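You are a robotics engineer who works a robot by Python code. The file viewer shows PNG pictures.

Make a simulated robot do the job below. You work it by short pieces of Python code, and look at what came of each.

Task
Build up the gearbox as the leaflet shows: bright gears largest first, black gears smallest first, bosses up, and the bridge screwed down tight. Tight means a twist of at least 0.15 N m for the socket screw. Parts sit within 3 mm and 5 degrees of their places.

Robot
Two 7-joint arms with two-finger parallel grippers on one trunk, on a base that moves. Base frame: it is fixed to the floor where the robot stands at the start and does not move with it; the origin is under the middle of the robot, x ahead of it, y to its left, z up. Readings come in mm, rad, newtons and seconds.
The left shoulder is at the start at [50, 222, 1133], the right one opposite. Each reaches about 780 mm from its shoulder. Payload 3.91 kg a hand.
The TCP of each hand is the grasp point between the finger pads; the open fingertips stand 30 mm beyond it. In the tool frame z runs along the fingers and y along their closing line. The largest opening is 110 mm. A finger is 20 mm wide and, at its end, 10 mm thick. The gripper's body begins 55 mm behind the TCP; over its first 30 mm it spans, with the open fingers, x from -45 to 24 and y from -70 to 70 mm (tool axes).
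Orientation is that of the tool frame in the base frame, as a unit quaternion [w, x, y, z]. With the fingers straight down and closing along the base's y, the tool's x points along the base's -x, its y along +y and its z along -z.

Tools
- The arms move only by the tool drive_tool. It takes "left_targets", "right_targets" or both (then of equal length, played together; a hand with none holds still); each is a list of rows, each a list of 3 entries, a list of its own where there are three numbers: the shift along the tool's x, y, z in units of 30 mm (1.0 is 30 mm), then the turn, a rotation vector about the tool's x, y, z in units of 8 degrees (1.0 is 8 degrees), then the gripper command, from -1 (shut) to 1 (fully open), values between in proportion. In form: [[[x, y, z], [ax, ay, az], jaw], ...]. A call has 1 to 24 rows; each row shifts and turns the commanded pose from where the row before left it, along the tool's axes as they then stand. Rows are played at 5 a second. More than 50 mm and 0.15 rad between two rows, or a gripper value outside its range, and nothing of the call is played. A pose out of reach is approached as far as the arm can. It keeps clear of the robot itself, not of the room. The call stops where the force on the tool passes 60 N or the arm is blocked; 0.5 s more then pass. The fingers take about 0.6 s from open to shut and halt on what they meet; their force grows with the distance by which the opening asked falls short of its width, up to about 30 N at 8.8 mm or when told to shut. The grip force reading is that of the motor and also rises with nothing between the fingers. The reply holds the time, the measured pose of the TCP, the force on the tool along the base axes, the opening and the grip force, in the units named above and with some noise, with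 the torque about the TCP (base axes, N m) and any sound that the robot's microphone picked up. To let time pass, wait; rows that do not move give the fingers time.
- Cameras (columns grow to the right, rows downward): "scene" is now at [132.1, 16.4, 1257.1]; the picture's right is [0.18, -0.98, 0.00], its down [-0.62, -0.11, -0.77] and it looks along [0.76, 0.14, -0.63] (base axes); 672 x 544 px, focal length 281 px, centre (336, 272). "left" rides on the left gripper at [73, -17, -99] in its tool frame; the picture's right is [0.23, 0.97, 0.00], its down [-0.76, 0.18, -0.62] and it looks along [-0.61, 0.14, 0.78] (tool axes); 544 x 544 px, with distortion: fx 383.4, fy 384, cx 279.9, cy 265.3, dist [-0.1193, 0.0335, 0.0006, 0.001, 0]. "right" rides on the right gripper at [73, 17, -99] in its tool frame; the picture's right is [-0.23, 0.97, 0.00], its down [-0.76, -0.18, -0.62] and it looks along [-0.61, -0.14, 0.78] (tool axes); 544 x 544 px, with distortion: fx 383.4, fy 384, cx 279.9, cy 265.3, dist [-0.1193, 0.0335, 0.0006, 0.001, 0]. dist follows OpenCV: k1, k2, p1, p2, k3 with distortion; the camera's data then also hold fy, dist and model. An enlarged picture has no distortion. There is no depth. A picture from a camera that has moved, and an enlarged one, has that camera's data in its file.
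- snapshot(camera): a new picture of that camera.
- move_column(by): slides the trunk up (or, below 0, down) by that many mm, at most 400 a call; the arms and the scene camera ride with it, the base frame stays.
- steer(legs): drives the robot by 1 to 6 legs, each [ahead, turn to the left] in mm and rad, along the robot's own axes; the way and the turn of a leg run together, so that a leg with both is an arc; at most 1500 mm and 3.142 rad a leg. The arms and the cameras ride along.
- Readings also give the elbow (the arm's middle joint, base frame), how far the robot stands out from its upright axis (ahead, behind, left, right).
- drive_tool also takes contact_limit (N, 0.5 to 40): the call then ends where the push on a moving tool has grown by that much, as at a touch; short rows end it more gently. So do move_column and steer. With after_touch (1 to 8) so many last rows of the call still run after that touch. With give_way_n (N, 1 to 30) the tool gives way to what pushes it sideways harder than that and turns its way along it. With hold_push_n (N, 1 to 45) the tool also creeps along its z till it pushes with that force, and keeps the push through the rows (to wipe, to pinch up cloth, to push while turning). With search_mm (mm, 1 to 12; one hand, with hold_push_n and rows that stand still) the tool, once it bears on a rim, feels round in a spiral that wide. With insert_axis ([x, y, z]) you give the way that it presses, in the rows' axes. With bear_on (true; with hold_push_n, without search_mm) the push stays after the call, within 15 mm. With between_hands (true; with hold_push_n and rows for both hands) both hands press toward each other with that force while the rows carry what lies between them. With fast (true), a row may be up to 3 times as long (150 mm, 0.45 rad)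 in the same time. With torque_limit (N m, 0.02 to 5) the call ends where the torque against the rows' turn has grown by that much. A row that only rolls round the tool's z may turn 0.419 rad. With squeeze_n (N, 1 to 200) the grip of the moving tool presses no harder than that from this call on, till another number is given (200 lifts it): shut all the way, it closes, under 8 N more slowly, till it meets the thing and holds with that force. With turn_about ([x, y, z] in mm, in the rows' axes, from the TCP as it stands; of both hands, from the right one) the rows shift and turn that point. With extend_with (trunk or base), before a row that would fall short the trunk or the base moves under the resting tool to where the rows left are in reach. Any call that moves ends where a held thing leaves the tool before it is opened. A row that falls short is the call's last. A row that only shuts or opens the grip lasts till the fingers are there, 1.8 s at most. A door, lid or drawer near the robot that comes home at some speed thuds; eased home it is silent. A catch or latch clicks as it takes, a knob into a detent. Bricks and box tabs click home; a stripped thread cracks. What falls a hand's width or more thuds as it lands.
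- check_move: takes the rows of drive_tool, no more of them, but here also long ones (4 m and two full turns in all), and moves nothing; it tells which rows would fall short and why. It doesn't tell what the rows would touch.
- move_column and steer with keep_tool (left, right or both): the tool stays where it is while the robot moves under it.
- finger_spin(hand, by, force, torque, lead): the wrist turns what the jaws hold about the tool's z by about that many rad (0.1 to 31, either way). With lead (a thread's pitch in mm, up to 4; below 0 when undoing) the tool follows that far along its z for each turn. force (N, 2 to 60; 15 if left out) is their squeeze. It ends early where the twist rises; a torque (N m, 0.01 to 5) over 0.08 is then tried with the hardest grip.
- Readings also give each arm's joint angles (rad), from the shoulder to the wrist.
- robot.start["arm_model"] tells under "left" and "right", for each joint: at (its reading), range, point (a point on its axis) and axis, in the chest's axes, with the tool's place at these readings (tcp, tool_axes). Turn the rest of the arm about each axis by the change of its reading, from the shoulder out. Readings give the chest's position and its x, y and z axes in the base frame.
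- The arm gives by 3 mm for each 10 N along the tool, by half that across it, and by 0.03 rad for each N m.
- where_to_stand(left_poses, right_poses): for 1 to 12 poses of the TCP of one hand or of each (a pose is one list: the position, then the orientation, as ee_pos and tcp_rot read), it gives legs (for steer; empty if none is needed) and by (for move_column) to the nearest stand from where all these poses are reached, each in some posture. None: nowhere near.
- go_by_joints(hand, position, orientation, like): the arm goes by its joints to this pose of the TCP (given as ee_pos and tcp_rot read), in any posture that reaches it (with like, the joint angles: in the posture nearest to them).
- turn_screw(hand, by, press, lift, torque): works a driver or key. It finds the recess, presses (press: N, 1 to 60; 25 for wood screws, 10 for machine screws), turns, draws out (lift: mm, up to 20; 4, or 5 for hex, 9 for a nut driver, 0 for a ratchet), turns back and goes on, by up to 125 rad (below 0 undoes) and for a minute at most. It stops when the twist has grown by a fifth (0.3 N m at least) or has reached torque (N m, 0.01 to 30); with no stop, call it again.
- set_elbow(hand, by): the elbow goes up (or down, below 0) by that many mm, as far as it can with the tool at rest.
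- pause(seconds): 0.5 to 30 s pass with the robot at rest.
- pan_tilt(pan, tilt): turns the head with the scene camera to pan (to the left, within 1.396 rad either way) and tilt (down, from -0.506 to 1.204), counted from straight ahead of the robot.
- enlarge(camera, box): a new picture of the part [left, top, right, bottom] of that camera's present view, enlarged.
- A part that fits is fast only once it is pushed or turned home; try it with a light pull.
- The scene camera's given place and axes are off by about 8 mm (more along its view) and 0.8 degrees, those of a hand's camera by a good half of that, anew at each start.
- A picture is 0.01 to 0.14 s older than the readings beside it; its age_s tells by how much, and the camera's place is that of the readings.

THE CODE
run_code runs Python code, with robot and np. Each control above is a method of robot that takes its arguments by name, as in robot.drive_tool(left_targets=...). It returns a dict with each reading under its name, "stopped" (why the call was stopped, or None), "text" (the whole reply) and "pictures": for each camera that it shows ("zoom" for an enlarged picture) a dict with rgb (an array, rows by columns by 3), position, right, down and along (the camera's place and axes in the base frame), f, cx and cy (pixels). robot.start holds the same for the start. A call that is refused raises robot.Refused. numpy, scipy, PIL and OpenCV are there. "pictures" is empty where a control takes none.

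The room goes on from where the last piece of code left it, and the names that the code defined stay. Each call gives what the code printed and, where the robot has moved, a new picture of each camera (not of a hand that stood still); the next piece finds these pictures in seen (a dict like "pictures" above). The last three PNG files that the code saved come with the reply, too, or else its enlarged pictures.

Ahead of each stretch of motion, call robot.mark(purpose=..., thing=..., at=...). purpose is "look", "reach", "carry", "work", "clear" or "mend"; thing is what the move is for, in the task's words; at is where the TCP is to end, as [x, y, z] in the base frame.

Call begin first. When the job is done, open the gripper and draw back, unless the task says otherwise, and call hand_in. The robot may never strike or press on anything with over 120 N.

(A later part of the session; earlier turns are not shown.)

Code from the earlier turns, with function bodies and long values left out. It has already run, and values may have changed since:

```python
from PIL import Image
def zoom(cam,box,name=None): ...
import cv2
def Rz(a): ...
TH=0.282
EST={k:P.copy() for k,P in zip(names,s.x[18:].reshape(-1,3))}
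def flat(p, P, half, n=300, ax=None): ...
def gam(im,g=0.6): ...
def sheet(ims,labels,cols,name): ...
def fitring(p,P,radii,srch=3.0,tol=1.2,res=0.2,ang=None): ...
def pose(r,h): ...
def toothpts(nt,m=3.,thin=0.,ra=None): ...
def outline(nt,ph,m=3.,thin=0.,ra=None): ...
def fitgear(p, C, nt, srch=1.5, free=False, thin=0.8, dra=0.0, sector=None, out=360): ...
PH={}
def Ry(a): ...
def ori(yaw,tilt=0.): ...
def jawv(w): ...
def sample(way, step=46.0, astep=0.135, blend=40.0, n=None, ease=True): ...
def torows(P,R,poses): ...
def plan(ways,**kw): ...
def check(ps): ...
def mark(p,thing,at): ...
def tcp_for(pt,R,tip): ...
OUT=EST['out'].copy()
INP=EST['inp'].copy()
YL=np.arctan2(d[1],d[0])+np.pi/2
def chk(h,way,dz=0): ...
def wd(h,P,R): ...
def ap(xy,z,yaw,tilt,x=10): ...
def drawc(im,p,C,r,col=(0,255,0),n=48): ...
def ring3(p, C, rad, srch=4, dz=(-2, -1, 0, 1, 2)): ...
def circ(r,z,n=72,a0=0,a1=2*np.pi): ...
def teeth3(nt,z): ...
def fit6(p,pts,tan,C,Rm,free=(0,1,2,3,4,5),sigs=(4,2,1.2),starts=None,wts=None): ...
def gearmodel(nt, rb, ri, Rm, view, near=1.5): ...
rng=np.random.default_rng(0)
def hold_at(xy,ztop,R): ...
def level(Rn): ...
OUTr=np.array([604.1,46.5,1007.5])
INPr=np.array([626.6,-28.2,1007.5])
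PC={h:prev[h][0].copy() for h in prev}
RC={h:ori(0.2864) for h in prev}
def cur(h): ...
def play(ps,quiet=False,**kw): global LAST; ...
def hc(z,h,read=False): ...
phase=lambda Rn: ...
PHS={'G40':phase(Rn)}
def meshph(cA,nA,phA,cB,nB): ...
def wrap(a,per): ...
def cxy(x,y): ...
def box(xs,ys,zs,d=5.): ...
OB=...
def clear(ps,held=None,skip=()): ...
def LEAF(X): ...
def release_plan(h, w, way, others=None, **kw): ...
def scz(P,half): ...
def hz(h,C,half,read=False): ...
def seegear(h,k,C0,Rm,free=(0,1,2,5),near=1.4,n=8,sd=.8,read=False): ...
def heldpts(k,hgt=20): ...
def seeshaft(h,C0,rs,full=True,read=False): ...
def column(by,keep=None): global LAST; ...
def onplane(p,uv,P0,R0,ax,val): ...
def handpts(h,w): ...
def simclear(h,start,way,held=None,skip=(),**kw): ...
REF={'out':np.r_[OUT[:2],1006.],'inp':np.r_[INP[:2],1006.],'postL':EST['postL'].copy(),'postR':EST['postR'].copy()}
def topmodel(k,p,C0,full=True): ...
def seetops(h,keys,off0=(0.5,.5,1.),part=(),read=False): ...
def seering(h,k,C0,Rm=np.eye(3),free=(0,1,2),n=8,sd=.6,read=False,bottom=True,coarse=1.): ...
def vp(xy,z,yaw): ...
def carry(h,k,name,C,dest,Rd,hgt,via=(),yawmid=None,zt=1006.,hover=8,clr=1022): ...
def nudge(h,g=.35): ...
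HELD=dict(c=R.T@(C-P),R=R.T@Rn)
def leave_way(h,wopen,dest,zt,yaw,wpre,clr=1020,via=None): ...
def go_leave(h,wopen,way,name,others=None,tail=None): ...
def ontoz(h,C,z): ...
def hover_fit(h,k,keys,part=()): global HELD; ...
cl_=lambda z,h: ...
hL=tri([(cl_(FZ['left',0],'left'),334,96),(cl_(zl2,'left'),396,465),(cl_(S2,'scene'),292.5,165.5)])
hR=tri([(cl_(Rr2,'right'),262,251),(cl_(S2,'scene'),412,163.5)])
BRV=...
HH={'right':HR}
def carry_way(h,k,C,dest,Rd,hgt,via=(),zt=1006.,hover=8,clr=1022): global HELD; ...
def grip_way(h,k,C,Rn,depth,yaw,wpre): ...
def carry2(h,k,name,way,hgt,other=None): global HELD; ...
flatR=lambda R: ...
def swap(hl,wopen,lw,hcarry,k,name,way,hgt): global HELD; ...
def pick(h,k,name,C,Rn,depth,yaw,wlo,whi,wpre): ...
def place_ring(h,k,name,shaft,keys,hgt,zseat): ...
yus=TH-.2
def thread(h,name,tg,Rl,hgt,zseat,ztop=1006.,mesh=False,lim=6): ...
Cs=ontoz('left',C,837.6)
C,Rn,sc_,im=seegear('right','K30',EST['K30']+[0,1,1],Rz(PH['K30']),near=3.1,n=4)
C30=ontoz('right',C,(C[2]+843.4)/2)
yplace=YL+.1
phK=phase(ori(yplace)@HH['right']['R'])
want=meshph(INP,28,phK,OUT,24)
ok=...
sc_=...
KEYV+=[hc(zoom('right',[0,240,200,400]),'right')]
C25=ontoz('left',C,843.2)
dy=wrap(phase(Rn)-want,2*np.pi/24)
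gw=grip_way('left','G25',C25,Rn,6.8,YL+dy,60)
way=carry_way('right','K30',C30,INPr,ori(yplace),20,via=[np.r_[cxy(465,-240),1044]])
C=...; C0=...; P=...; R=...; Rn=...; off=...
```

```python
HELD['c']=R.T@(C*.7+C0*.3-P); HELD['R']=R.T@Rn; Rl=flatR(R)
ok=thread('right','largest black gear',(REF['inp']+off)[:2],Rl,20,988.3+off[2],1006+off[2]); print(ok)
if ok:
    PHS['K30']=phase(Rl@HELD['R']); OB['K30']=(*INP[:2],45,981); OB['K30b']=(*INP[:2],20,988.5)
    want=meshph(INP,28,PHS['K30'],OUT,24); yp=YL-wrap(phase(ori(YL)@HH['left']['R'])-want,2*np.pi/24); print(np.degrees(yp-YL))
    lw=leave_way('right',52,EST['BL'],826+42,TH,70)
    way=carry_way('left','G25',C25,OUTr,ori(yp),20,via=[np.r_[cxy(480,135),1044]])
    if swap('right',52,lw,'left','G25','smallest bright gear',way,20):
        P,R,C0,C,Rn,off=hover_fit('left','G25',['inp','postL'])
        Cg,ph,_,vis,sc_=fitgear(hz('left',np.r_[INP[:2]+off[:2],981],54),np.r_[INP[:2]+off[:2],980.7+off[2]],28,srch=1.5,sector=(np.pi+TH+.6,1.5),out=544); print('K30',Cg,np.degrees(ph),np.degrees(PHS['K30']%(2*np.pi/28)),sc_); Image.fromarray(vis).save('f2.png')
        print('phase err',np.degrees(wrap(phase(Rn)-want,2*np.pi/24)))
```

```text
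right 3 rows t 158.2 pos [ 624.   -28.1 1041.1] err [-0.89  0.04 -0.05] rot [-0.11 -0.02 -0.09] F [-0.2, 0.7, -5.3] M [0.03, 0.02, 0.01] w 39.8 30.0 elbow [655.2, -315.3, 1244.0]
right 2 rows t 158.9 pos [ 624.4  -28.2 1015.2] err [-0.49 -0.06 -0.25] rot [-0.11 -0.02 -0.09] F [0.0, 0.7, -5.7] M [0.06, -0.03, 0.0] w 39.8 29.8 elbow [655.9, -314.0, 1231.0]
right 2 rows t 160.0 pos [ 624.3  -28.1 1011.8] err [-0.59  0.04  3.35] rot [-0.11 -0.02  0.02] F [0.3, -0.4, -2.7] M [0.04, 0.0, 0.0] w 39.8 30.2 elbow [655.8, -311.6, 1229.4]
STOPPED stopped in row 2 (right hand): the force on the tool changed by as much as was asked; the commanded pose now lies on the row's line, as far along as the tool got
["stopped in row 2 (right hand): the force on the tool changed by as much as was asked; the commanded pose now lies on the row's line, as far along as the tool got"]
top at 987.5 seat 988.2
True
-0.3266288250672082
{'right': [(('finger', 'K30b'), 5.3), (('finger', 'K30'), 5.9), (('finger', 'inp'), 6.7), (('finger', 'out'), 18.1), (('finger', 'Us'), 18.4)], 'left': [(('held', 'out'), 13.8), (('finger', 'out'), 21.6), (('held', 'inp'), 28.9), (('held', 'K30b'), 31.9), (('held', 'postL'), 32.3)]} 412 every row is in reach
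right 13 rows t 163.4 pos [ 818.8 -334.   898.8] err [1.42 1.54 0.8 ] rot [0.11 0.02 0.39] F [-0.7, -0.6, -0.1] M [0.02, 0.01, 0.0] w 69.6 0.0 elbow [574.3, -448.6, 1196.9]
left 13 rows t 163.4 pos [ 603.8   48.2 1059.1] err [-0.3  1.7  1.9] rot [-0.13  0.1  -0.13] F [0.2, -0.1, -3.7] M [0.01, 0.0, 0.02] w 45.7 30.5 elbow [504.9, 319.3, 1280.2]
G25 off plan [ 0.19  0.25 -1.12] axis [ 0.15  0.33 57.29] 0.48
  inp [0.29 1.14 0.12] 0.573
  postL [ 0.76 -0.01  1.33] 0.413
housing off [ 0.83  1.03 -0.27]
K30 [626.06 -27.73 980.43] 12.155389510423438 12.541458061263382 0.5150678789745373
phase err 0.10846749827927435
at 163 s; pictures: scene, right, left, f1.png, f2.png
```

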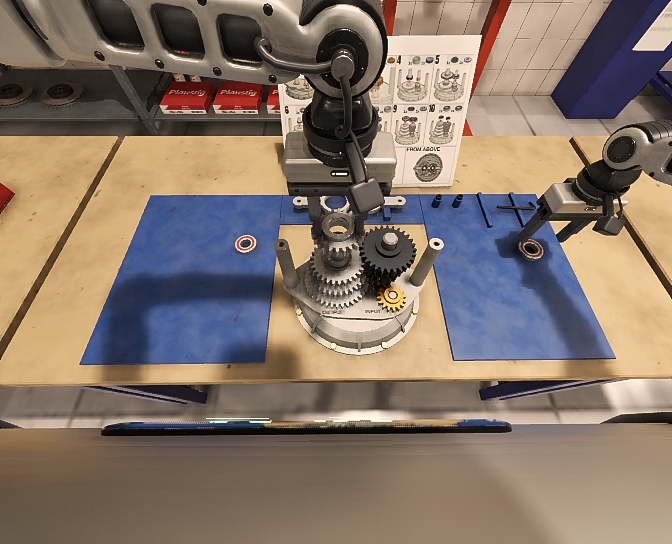

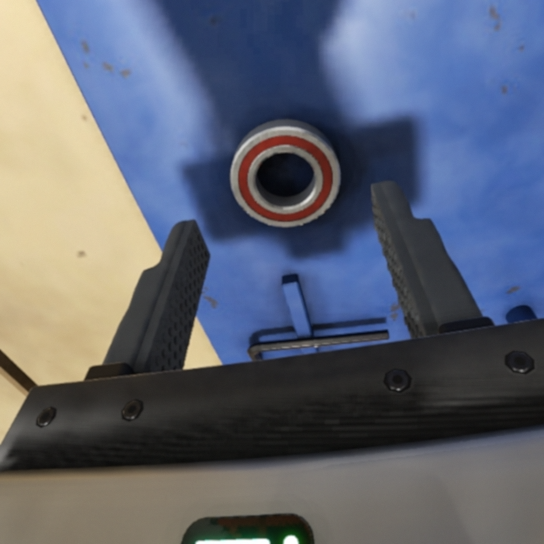

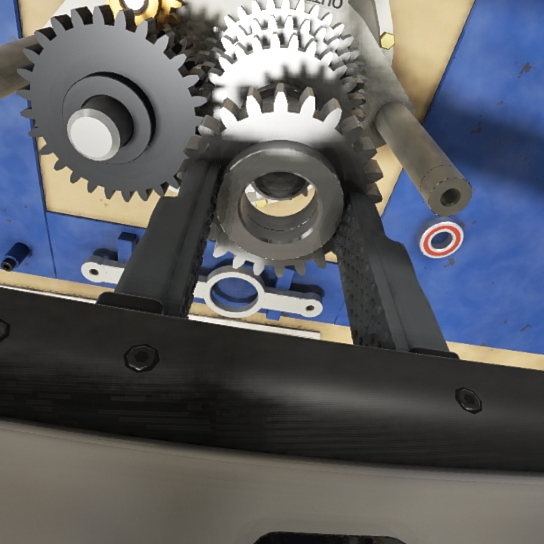

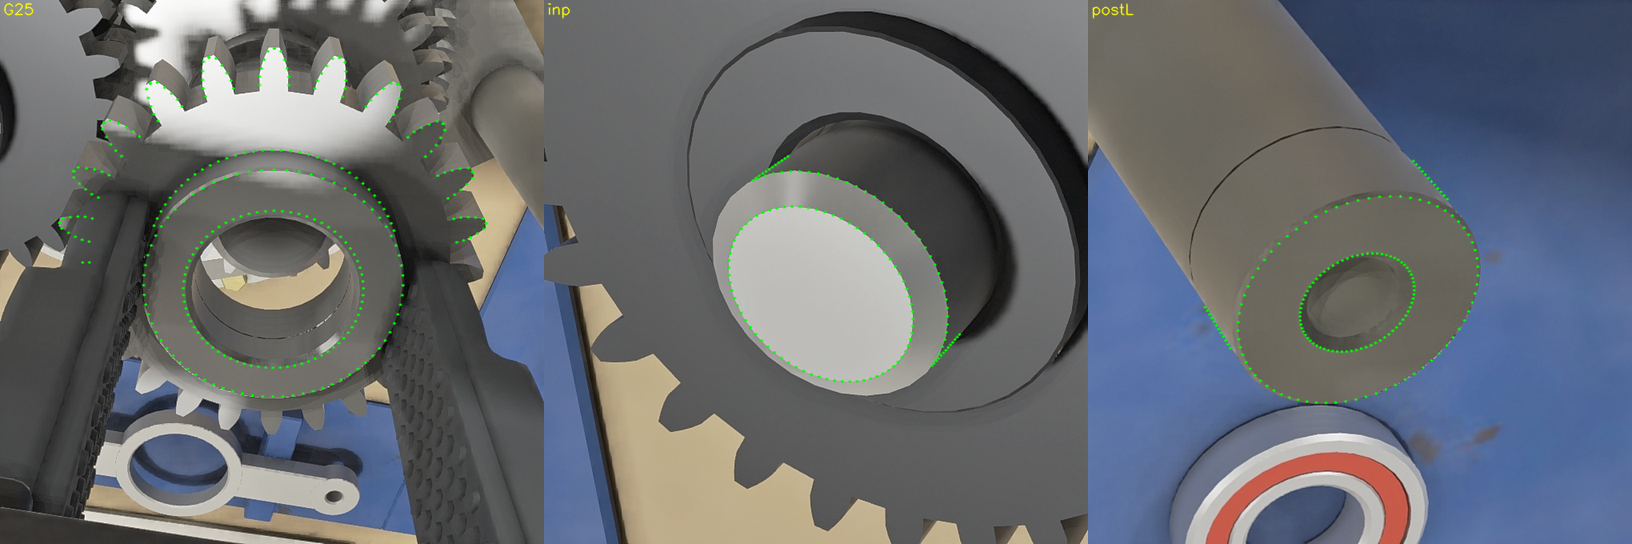

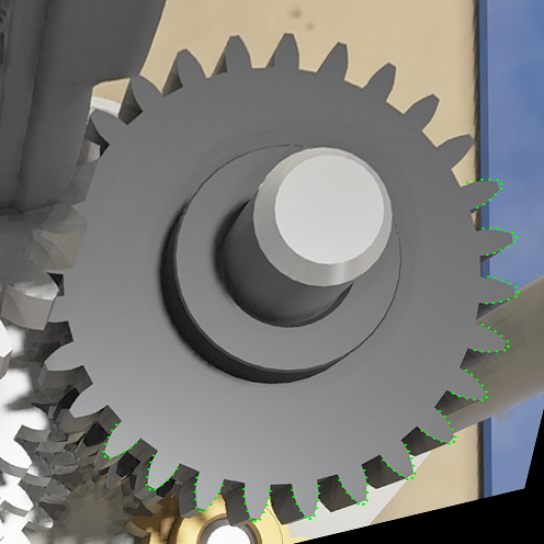

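```python
HELD['c']=R.T@(C*.7+C0*.3-P); want=meshph(INP,28,np.radians(12.22),OUT,24)
Rl=Rz(-wrap(phase(Rn)-want,2*np.pi/24))@flatR(R)
ok=thread('left','smallest bright gear',(REF['out']+off)[:2],Rl,20,988.2+off[2],1006+off[2],mesh=True); print(ok)
if ok:
    OB['G25']=(*OUT[:2],39,981); OB['G25b']=(*OUT[:2],23,988.5)
    KEYV+=[hc(zoom('right',[235,255,415,385]),'right')]
    C,Rn,sc_,im=seering('right','BL',EST['BL']+[0,1,1],bottom=False); print('BL',C,C-EST['BL'],sc_)
    CB=ontoz('right',C,(C[2]+835.5)/2); gw=grip_way('right','BL',CB,np.eye(3),9.,TH,66)
    ok=go_leave('left',58,leave_way('left',58,EST['Bs'],826+42,TH,64),'bearings',others={'right':gw},tail={'right':(*gw[0][:2],-1.)})
    if ok:
        C,Rn,sc_,im2=seering('left','Bs',EST['Bs']+[0,.5,.5],bottom=False); print('Bs',C,C-EST['Bs'],sc_)
        sheet([im,im2],['BL','Bs'],2,'f1.png')
```

```text
left 10 rows t 166.3 pos [ 604.4   45.2 1011.7] err [ 0.52 -1.81  3.78] rot [-0.11 -0.02 -0.35] F [-0.3, -0.8, -3.5] M [-0.07, 0.03, 0.03] w 45.7 29.7 elbow [507.4, 315.8, 1254.0]
STOPPED stopped in row 10 (left hand): the force on the tool changed by as much as was asked; the commanded pose now lies on the row's line, as far along as the tool got
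["stopped in row 10 (left hand): the force on the tool changed by as much as was asked; the commanded pose now lies on the row's line, as far along as the tool got"]
top at 987.7 seat 987.9
True
BL [ 816.22 -335.36  835.23] [-1.16  0.18  0.34] 0.6691787099287915
{'left': [(('finger', 'G25b'), 5.4), (('finger', 'K30'), 5.7), (('finger', 'G25'), 5.7), (('finger', 'out'), 7.0), (('finger', 'K30b'), 18.7)], 'right': [(('body', 'leaflet'), 152.9), (('finger', 'leaflet'), 170.5), (('body', 'housing'), 217.1), (('body', 'postR'), 217.3), (('finger', 'housing'), 221.3)]} every row is in reach
left 12 rows t 170.0 pos [651.6 268.6 899.1] err [-1.53  0.13  1.1 ] rot [-0.21 -0.15 -0.42] F [-0.3, 0.7, 0.5] M [0.03, 0.0, 0.01] w 63.6 0.1 elbow [428.4, 414.0, 1196.0]
right 12 rows t 170.0 pos [ 816.5 -335.4  856.5] err [ 0.35 -0.04  0.14] rot [0.08 0.24 0.17] F [0.8, -1.0, -1.3] M [0.01, 0.04, -0.03] w 51.2 29.8 elbow [581.9, -436.6, 1180.4]
Bs [654.43 268.7  834.96] [1.3  0.23 0.07] 0.7256433592110311
at 170 s; pictures: scene, right, left, f1.png
```

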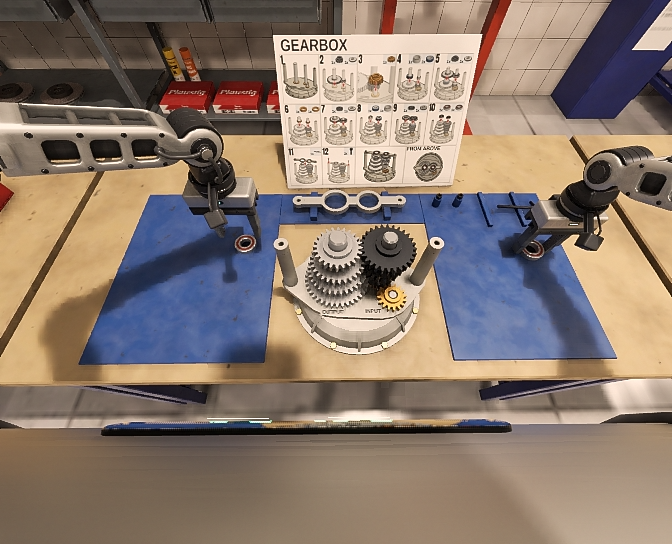

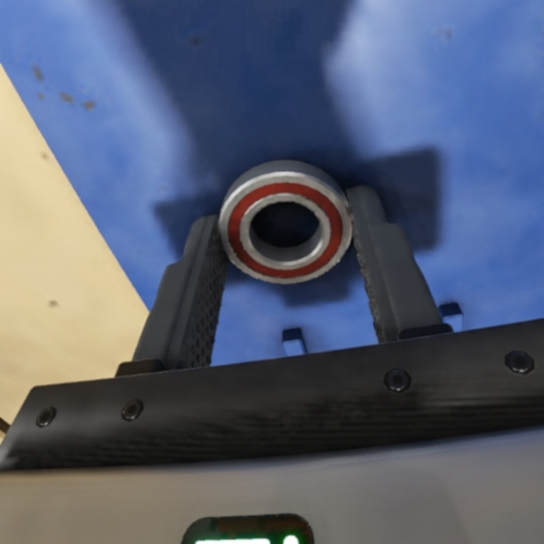

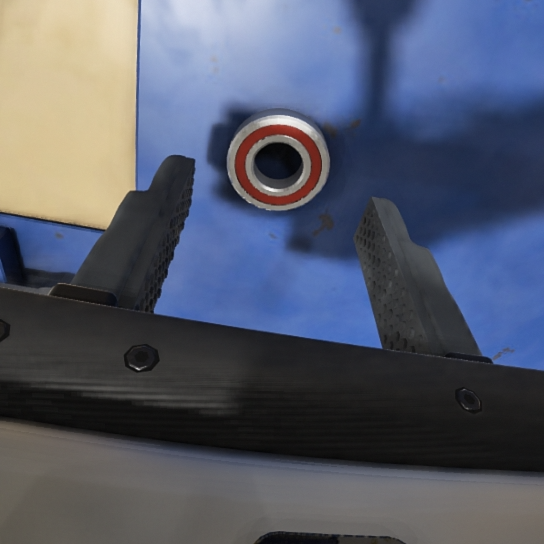

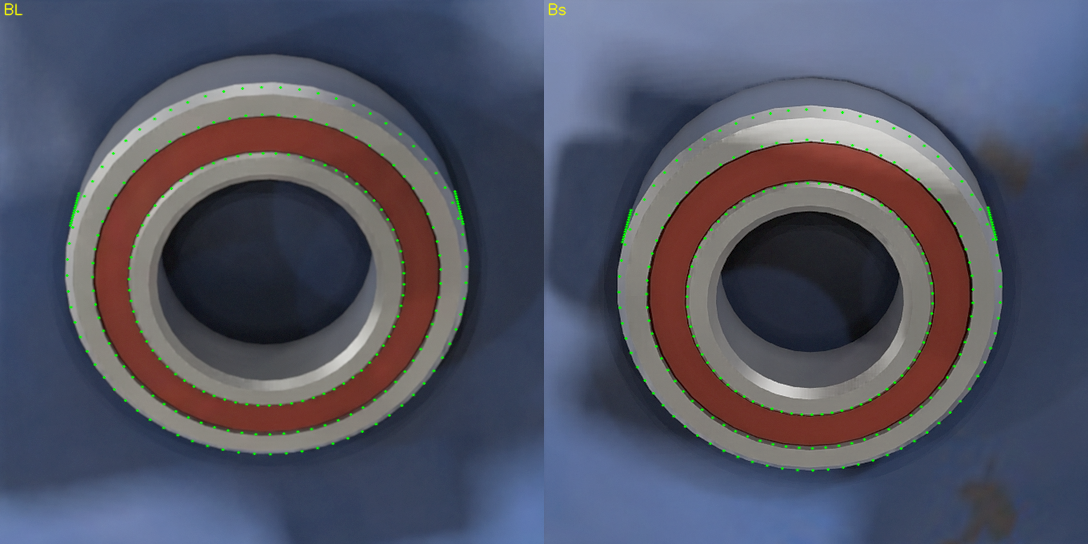

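```python
Cb=ontoz('left',C,835.3); gw=grip_way('left','Bs',Cb,np.eye(3),9.,TH,60)
way=carry_way('right','BL',CB,OUTr,ori(YL+.1),12,via=[np.r_[cxy(410,-260),1038]])
if carry2('right','BL','large bearing',way,12,('left',gw)):
    ok=place_ring('right','BL','large bearing','out',['inp','postL'],12,1000.); print(ok)
```

```text
{'right': [(('held', 'out'), 11.5), (('finger', 'out'), 14.1), (('held', 'inp'), 15.1), (('finger', 'inp'), 17.1), (('held', 'G25b'), 25.6)], 'left': [(('cam', 'postL'), 64.3), (('body', 'housing'), 79.3), (('finger', 'housing'), 80.9), (('body', 'postL'), 91.9), (('cam', 'housing'), 101.0)]} every row is in reach
right 13 rows t 173.2 pos [ 601.5   46.5 1048.9] err [-2.6  0.   1.9] rot [ 0.02 -0.11  0.09] F [0.6, 0.3, -1.2] M [0.03, 0.02, -0.01] w 51.2 30.2 elbow [665.2, -237.6, 1239.2]
left 13 rows t 173.2 pos [654.  268.4 858.4] err [-0.3  -0.23  2.1 ] rot [ 0.1   0.13 -0.29] F [-0.8, 0.6, 5.6] M [-0.12, 0.0, -0.07] w 45.5 30.0 elbow [436.5, 402.9, 1178.3]
BL off plan [ 0.52 -0.07 -1.29] axis [-0.34 -0.13 57.29] 0.568
  inp [-1.38  1.2   1.63] 0.575
  postL [-0.02 -0.35  1.31] 0.466
housing off [ 0.2   0.42 -0.06]
right 6 rows t 174.8 pos [ 602.6   46.7 1022.7] err [-0.47  0.08  4.99] rot [ 0.13 -0.09  0.06] F [-0.3, -0.4, 3.0] M [0.01, 0.08, 0.03] w 51.2 30.1 elbow [665.4, -239.3, 1225.9]
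top at 1000.9 seat 999.9
True
at 175 s; pictures: scene, right, left, f1.png
```

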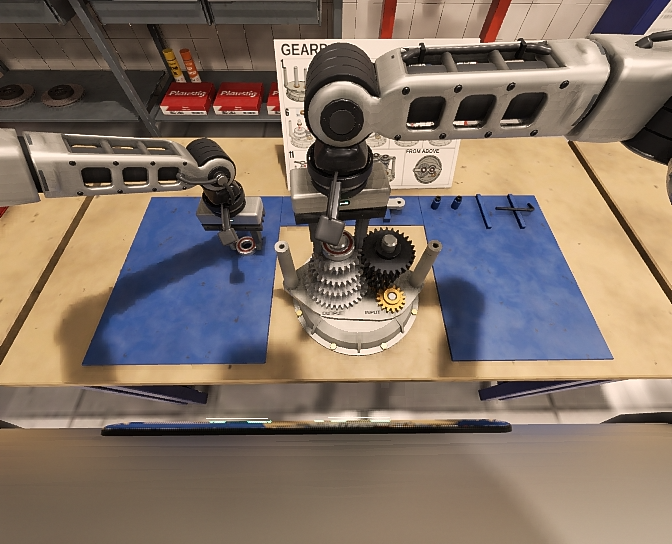

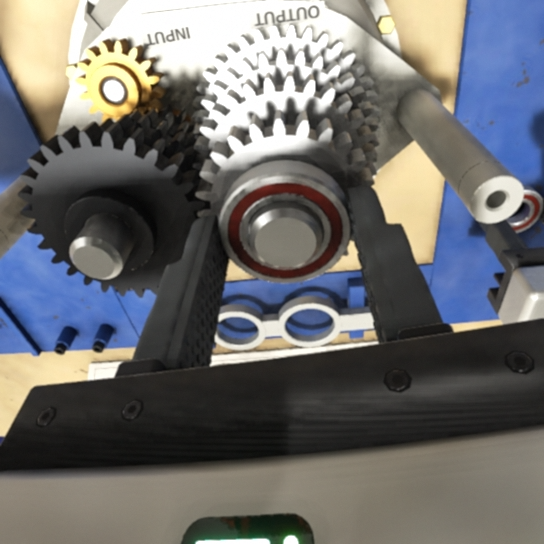

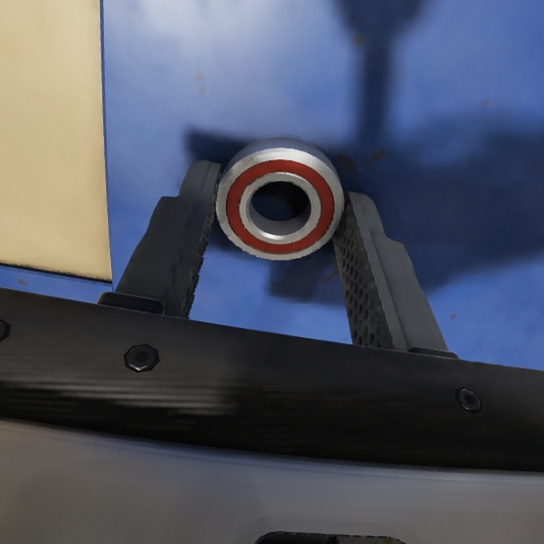

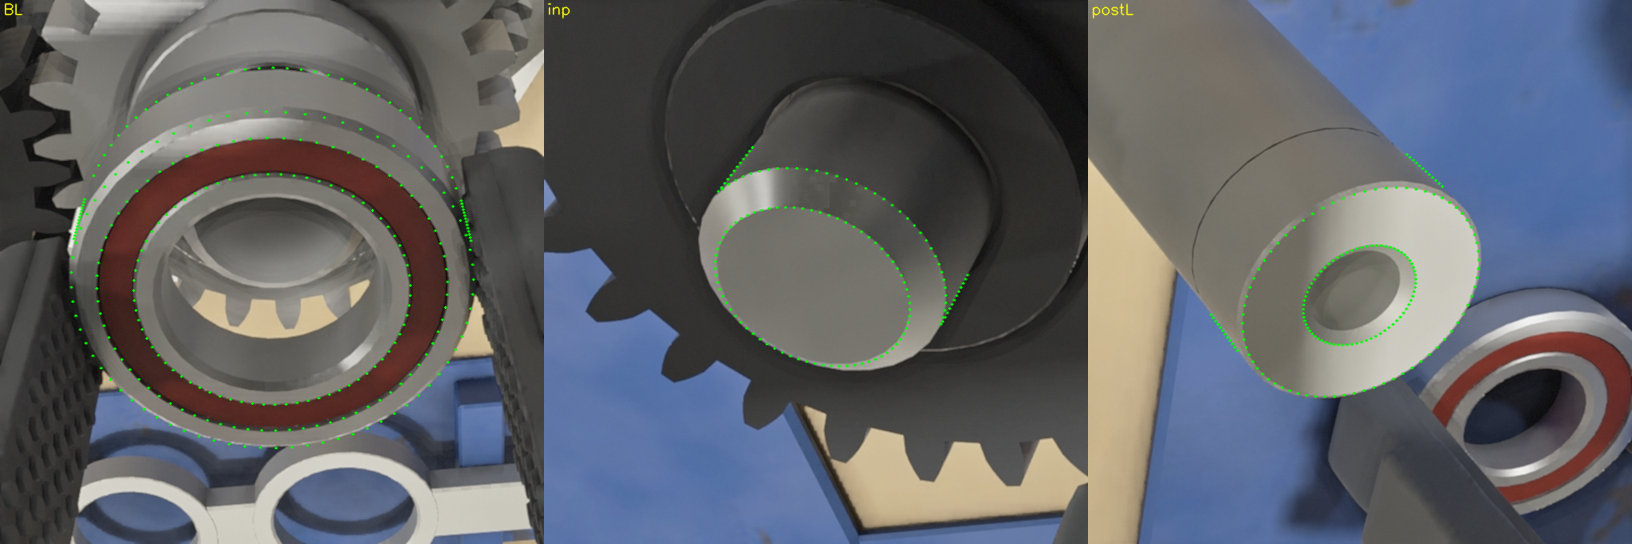

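```python
OB['BL']=(*OUT[:2],26,1000.5); P,R,_=cur('right'); nudge('right',.5)
P,R,_=cur('right'); Pw,Rw=vp(cxy(500,-290),985,TH+.6)
lw=[(np.r_[P[:2],1054],R,jawv(62)),(np.r_[cxy(400,-170),1054],ori(TH+.3),jawv(56)),(Pw,Rw,jawv(50))]
way=carry_way('left','Bs',Cb,INPr,ori(YL-.1),12,via=[np.r_[cxy(430,130),1038]])
if swap('right',62,lw,'left','Bs','small bearing',way,12):
    ok=place_ring('left','Bs','small bearing','inp',['out','postR'],12,1000.); print(ok)
```

```text
{'right': [(('finger', 'BL'), 4.4), (('finger', 'G25b'), 9.2), (('finger', 'K30'), 13.0), (('finger', 'G25'), 13.0), (('finger', 'out'), 14.2)], 'left': [(('held', 'inp'), 11.5), (('finger', 'inp'), 14.2), (('held', 'out'), 15.3), (('finger', 'out'), 17.4), (('held', 'BL'), 21.4)]} 238 every row is in reach
right 13 rows t 179.6 pos [ 817.2 -178.5 1011.4] err [ 0.02 -1.05 -3.6 ] rot [-0.26  0.01 -0.12] F [-0.7, 0.1, 0.4] M [-0.01, 0.05, 0.02] w 50.5 0.1 elbow [624.2, -389.5, 1228.2]
left 13 rows t 179.6 pos [ 625.7  -27.3 1046.5] err [-0.9  0.9 -0.5] rot [0.11 0.01 0.2 ] F [0.2, -0.9, -0.4] M [0.0, -0.03, 0.01] w 45.5 29.8 elbow [535.3, 241.9, 1269.8]
Bs off plan [ 0.26  0.1  -2.19] axis [-0.48 -0.25 57.29] 0.653
  out [-0.57  0.64  1.51] 0.409
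  postR [-1.23  1.98  2.14] 0.577
housing off [-0.3   1.49  0.51]
left 6 rows t 181.6 pos [ 625.6  -27.5 1024.6] err [ 0.33 -0.35  5.77] rot [0.11 0.01 0.13] F [0.4, -0.4, -1.1] M [0.02, 0.0, 0.0] w 45.5 30.7 elbow [534.9, 242.4, 1259.8]
STOPPED stopped in row 6 (left hand): the force on the tool changed by as much as was asked; the commanded pose now lies on the row's line, as far along as the tool got
["stopped in row 6 (left hand): the force on the tool changed by as much as was asked; the commanded pose now lies on the row's line, as far along as the tool got"]
top at 1002.3 seat 1000.5
True
at 182 s; pictures: scene, right, left, f1.png
```

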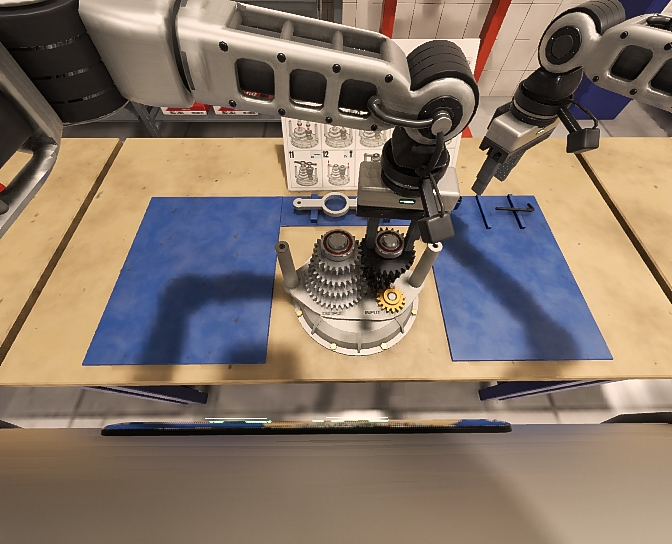

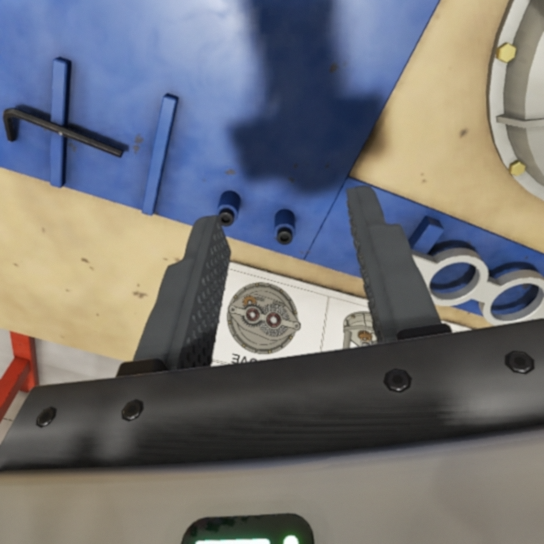

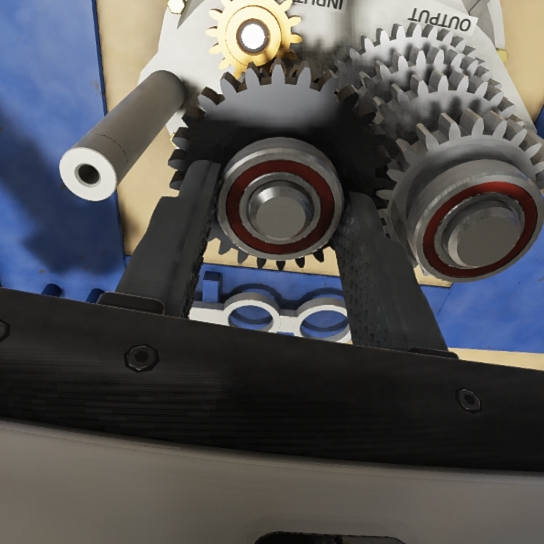

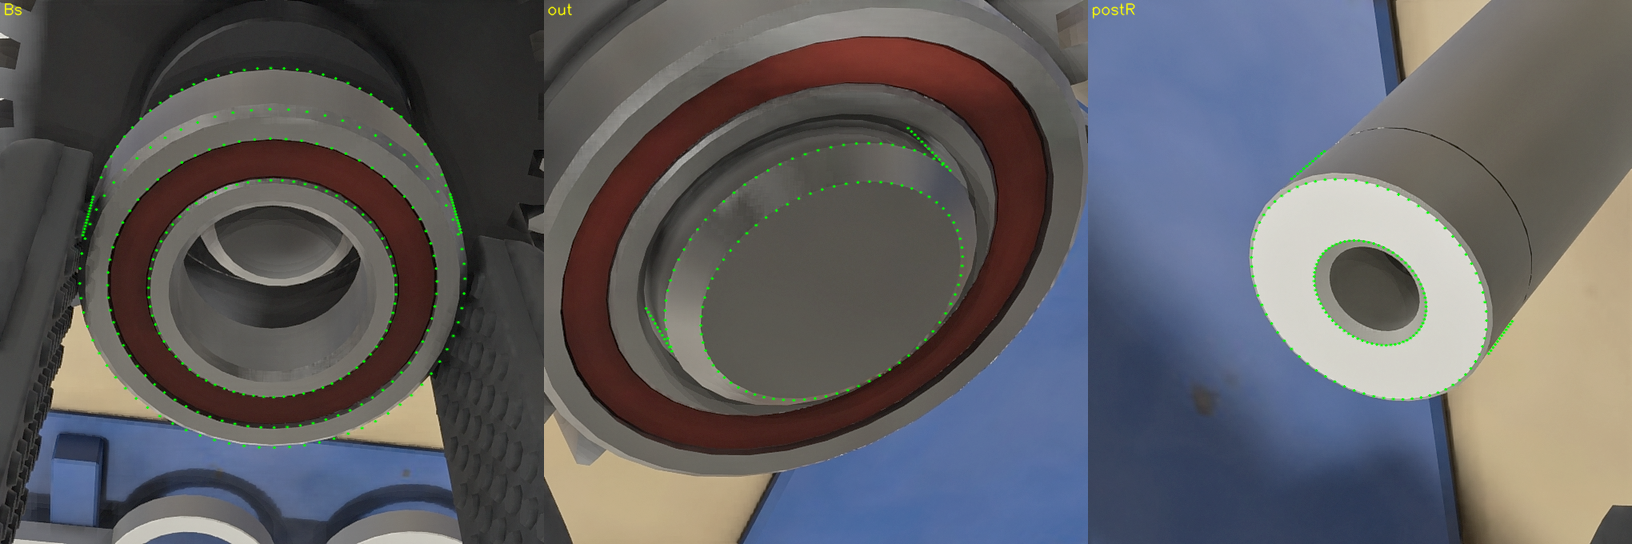

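```python
OB['Bs']=(*INP[:2],23,1000.5)
PC['right']=PC['right']+[0,0,-1.5]
KEYV+=[hc(zoom('right',[0,50,190,220]),'right'),hc(zoom('right',[205,180,305,260]),'right')]
BRV+=[hc(zoom('right',[400,205,544,335]),'right'),hc(zoom('left',[180,255,370,345]),'left')]
mid=(hL[0]+hR[0])/2; mid[2]=850
ims=[gam(flat(v,mid,140,1120))[420:720] for v in BRV[1:]]
Image.fromarray(np.vstack(ims)).save('f1.png')
Image.fromarray(gam(BRV[1]['rgb'])[150:400]).resize((1344,500),Image.BICUBIC).save('f2.png')
sheet([gam(k['rgb']) for k in KEYV[6:]],[str(i) for i in range(6,len(KEYV))],2,'f3.png')
```

```text
at 182 s; pictures: f1.png, f2.png, f3.png
```

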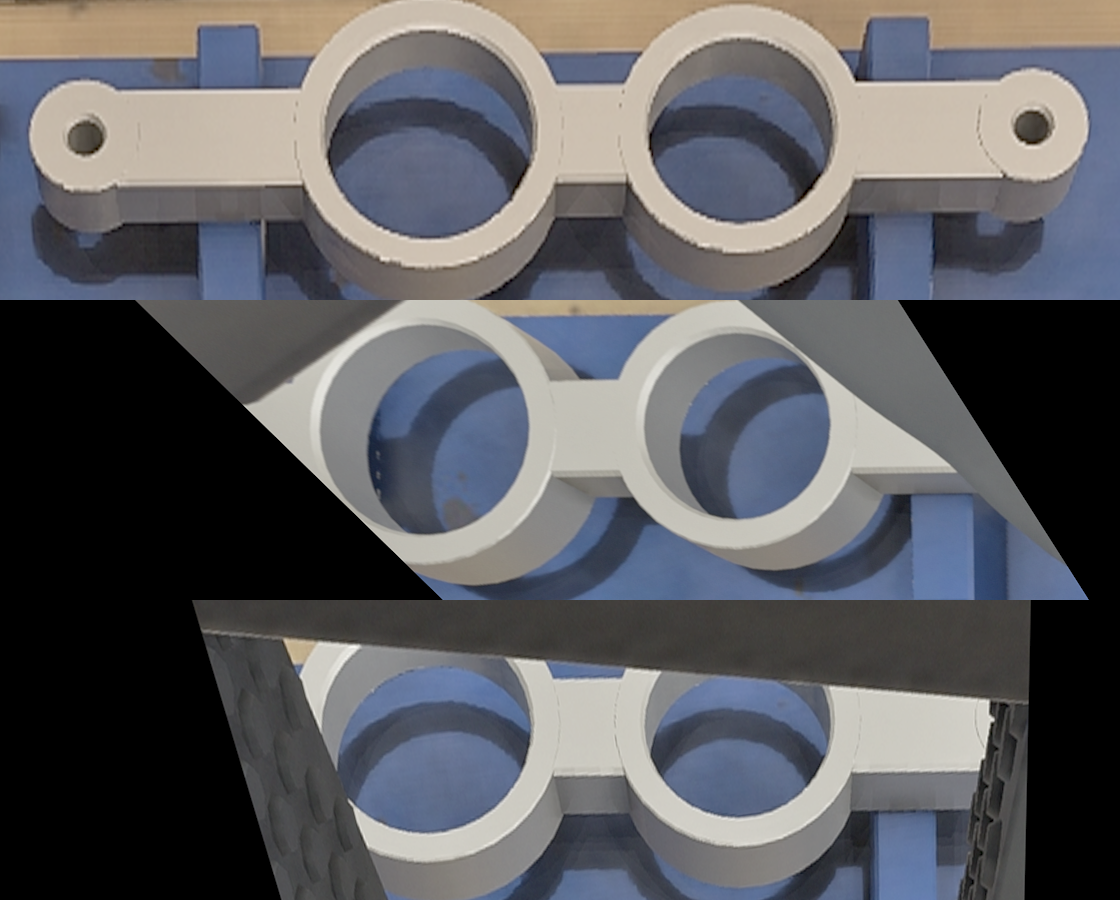

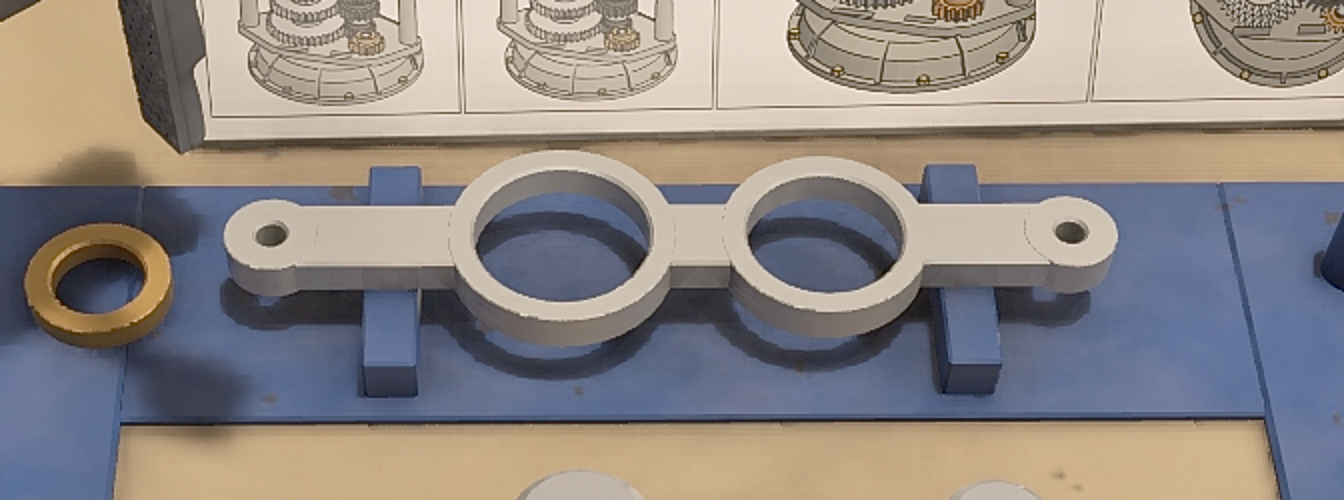

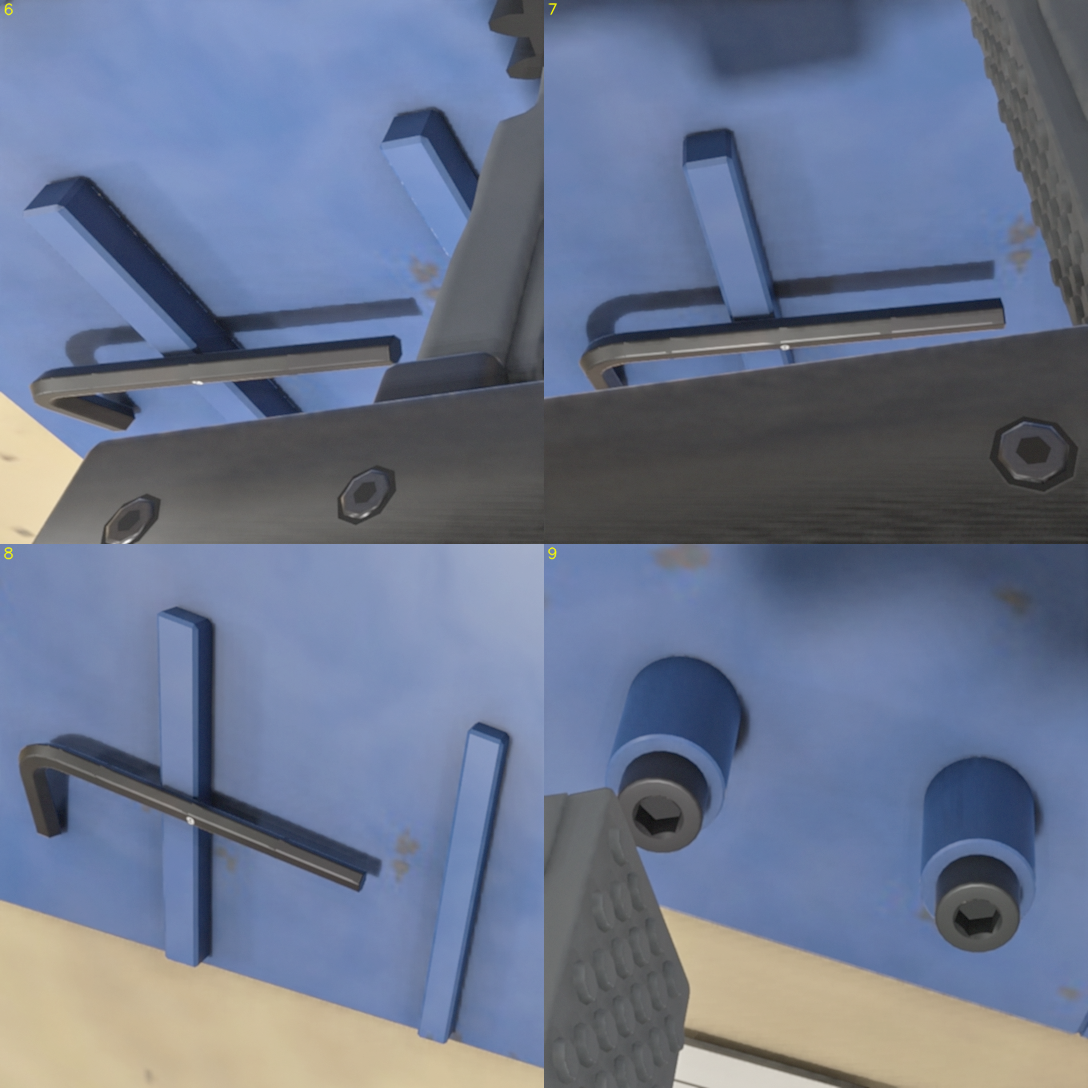

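```python
# bridge frame: origin in the middle of the link's top, x toward the right post
def bridgemodel(ends=True):
    L=[]
    for x,ro,ri in ((-40.6,33,27.3),(37.4,30,24.3)):
        P_,T_=circ(ro-.3,0,90); m=np.abs(P_[:,1])>13; L+=[(P_[m]+[x,0,0],T_[m])]; P_,T_=circ(ri,0,72); L+=[(P_+[x,0,0],T_)]
    if ends:
        for x in (-126.7,110.8):
            P_,T_=circ(13.7,0,40); m=P_[:,0]*np.sign(x)>-4; L+=[(P_[m]+[x,0,0],T_[m])]; P_,T_=circ(5.2,0,24); L+=[(P_+[x,0,0],T_)]
    return np.vstack([l[0] for l in L]),np.vstack([l[1] for l in L])
dL=(hR[0]-hL[0]); yb=np.arctan2(dL[1],dL[0])+.008; Cb0=hL[0]+Rz(yb)@[126.7,0,0]; Cb0[2]=849
pts_,tan_=bridgemodel(); BC,BR,sc_,im=fit6(BRV[1],pts_,tan_,Cb0,Rz(yb),free=(0,1,2,5),sigs=(3,1.5,.8),starts=[rng.normal(0,1,4) for _ in range(8)])
print(BC,np.degrees(phase(BR)+np.pi/2),np.degrees(YL),sc_); Image.fromarray(im[150:400]).resize((1344,500),Image.BICUBIC).save('f1.png')
for k in list(OB):
    if k.startswith('br'): OB.pop(k)
ybr=phase(BR)+np.pi   # hand yaw with the jaws across the bridge, camera on the right
P,R,_=cur('left'); Pl,Rl_=vp(cxy(385,235),1040,TH-.55)
lw=[(np.r_[P[:2],1056],R,jawv(56)),(np.r_[cxy(365,60),1068],ori(TH-.3),jawv(70)),(Pl,Rl_,jawv(100))]
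Pb,Rb=vp(BC,849+36+80,ybr)
ps,cl=release_plan('left',56,lw,others={'right':[(Pb,Rb,jawv(44))]},blend=[12,60]); print(cl,check(ps),[round(float(np.linalg.norm(a[0]-b[0]))) for a,b in zip(ps['left'],ps['right'])])
print(chk('right',[(Pb-[0,0,80],Rb),vp(BC,836,ybr)],-80), wd('right',*vp(BC,836+80,ybr)))
```

```text
[826.74  71.68 850.18] 16.844453457688175 16.77997125935313 0.47756439792870276
{'left': [(('finger', 'Bs'), 3.5), (('finger', 'BL'), 11.2), (('finger', 'K30b'), 13.3), (('finger', 'inp'), 14.3), (('finger', 'out'), 16.3)], 'right': [(('body', 'leaflet'), 43.5), (('finger', 'leaflet'), 48.0), (('cam', 'leaflet'), 106.6), (('finger', 'housing'), 109.5), (('finger', 'K30'), 109.9)]} every row is in reach [244, 238, 249, 268, 287, 305, 322, 339, 351, 356]
every row is in reach 564.1374533753586
at 182 s; pictures: scene, f1.png
```

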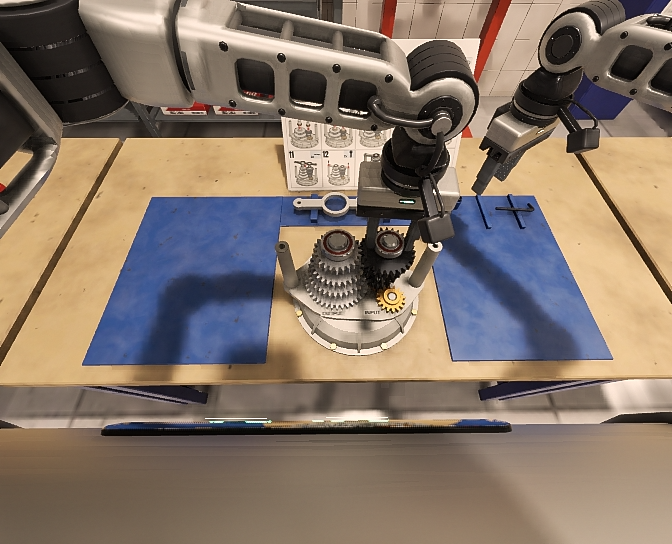

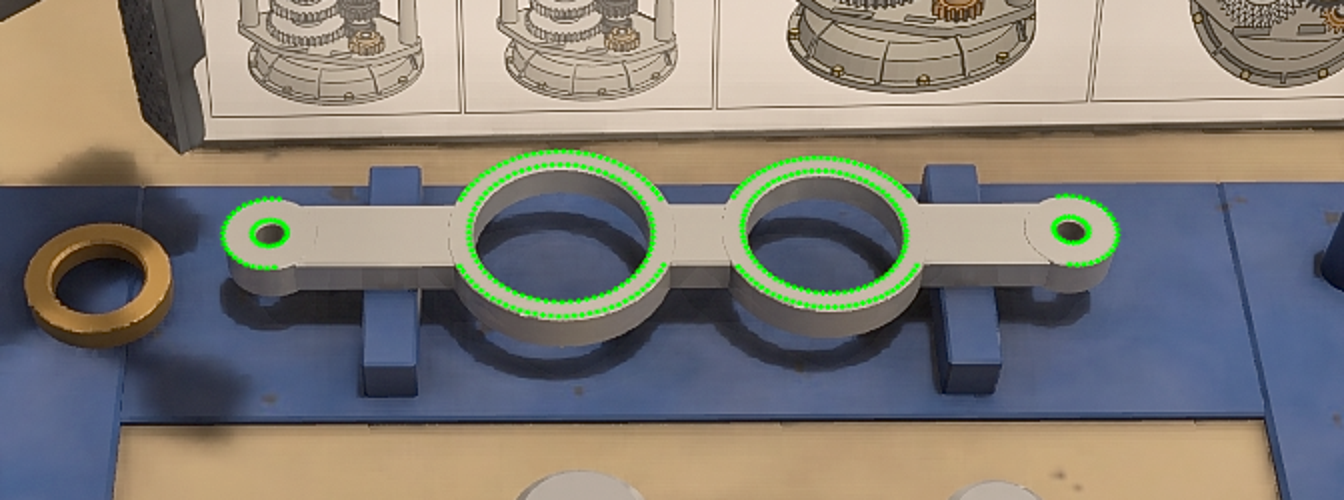

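```python
Pl,Rl_=vp(cxy(400,300),1030,TH-.1)
lw=[(np.r_[P[:2],1056],R,jawv(57)),(np.r_[cxy(365,60),1064],R,jawv(70)),(Pl,Rl_,jawv(100))]
Pb,Rb=vp(BC,850+36+80,ybr)
ps,cl=release_plan('left',57,lw,others={'right':[(Pb,Rb,jawv(46))]},blend=[12,60]); t=check(ps); print(cl,t)
if 'every row' in t and cl['left'][0][1]>2:
    mark('reach','bridge',Pb-[0,0,80]); r=play(ps); r=column(-80); nudge('right',.5); nudge('left',.5); print(r['right_elbow'],r['right_joint angles'])
    CH=np.array([255.6,-40.5,1153.])
    p=hz('right',BC,82); pts_,tan_=bridgemodel(False)
    C,Rn,sc_,im=fit6(p,pts_,tan_,BC,BR,free=(0,1,2,5),sigs=(4,2,1),starts=[rng.normal(0,1,4) for _ in range(8)]); print(C,C-BC,np.degrees(phase(Rn)+np.pi/2),sc_); Image.fromarray(im).save('f1.png')
```

```text
{'left': [(('finger', 'Bs'), 4.0), (('finger', 'BL'), 10.7), (('finger', 'K30b'), 13.2), (('finger', 'inp'), 14.0), (('finger', 'out'), 16.0)], 'right': [(('body', 'leaflet'), 43.7), (('finger', 'leaflet'), 47.2), (('cam', 'leaflet'), 106.8), (('finger', 'K30'), 109.4), (('finger', 'housing'), 109.9)]} every row is in reach
left 12 rows t 185.0 pos [ 553.7  359.8 1060. ] err [-0.87 -0.49  0.  ] rot [-0.36  0.2  -0.1 ] F [0.7, -0.3, 0.2] M [0.03, -0.01, -0.02] w 100.7 0.1 elbow [294.8, 480.7, 1258.7]
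right 12 rows t 185.0 pos [826.4  72.3 996.7] err [-0.34  0.62  0.7 ] rot [-0.16 -0.02 -0.01] F [0.8, -0.6, -1.1] M [0.0, -0.01, -0.03] w 46.6 0.1 elbow [649.5, -155.3, 1212.6]
left [555.7 360.1 979.9] [ 1.13 -0.19 -0.1 ] [-0.24  0.09 -0.1 ] [-0.8, -0.9, -0.2]
right [827.3  72.  920. ] [0.56 0.32 4.  ] [-0.16 -0.02 -0.17] [0.0, -0.5, -0.1]
None [254.4, -40.0, 1164.9] [-405.0, 77.0] 186.7
[652.1, -155.9, 1133.2] [1.478, 0.066, -1.595, 0.759, 1.527, -1.484, -0.88]
[826.97  72.44 849.14] [ 0.23  0.76 -1.04] 17.150620656174752 0.34185466847142193
at 187 s; pictures: scene, right, left, f1.png
```

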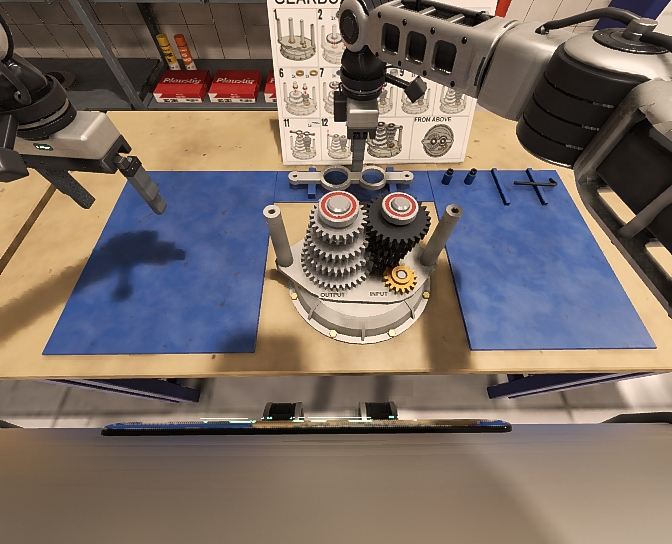

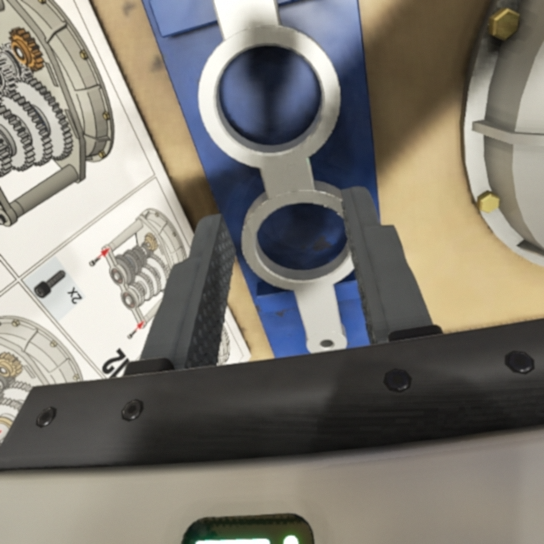

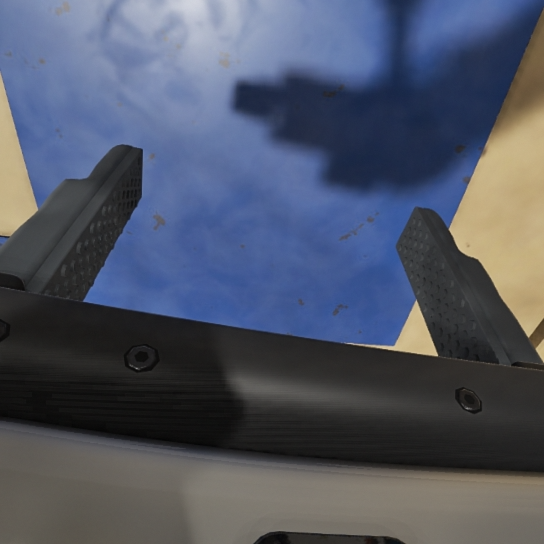

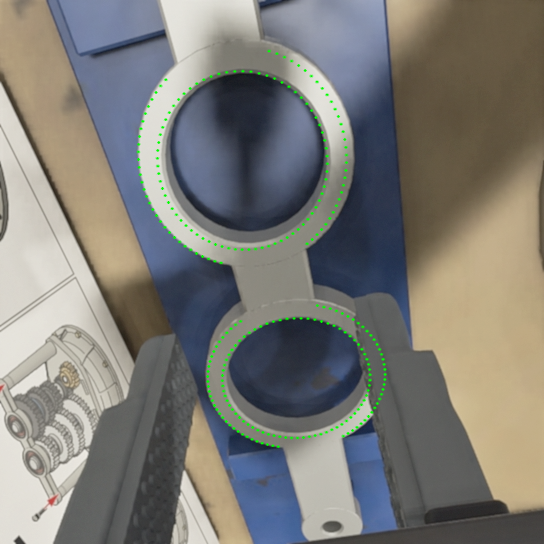

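```python
v=(p['position']-BC); v/=np.linalg.norm(v)
st=[np.r_[v*d+rng.normal(0,.6,3),0] for d in (-2,0,2,3,4,5,6,8) for _ in range(2)]
C,Rn,sc_,im=fit6(p,pts_,tan_,BC,BR,free=(0,1,2,5),sigs=(2,1),starts=st); print(C,C-BC,np.degrees(phase(Rn)+np.pi/2),sc_)
Image.fromarray(im).resize((1088,1088),Image.BICUBIC).save('f1.png')
for x,ro,ri in ((-40.6,33,27.3),(37.4,30,24.3)):
    c=C+Rn@[x,0,0]; print(fitring(p,c,[ro-.3,ri],srch=1,tol=1.2)[:2],c)
```

```text
[826.96  72.44 849.19] [ 0.22  0.75 -0.99] 17.15854652290706 0.34204147257843354
(array([814.68, 109.93, 849.19]), array([33.98, 25.93])) [814.98 111.23 849.19]
(array([836.94,  35.84, 849.19]), array([30.77, 22.97])) [837.99  36.7  849.19]
at 187 s; pictures: f1.png
```

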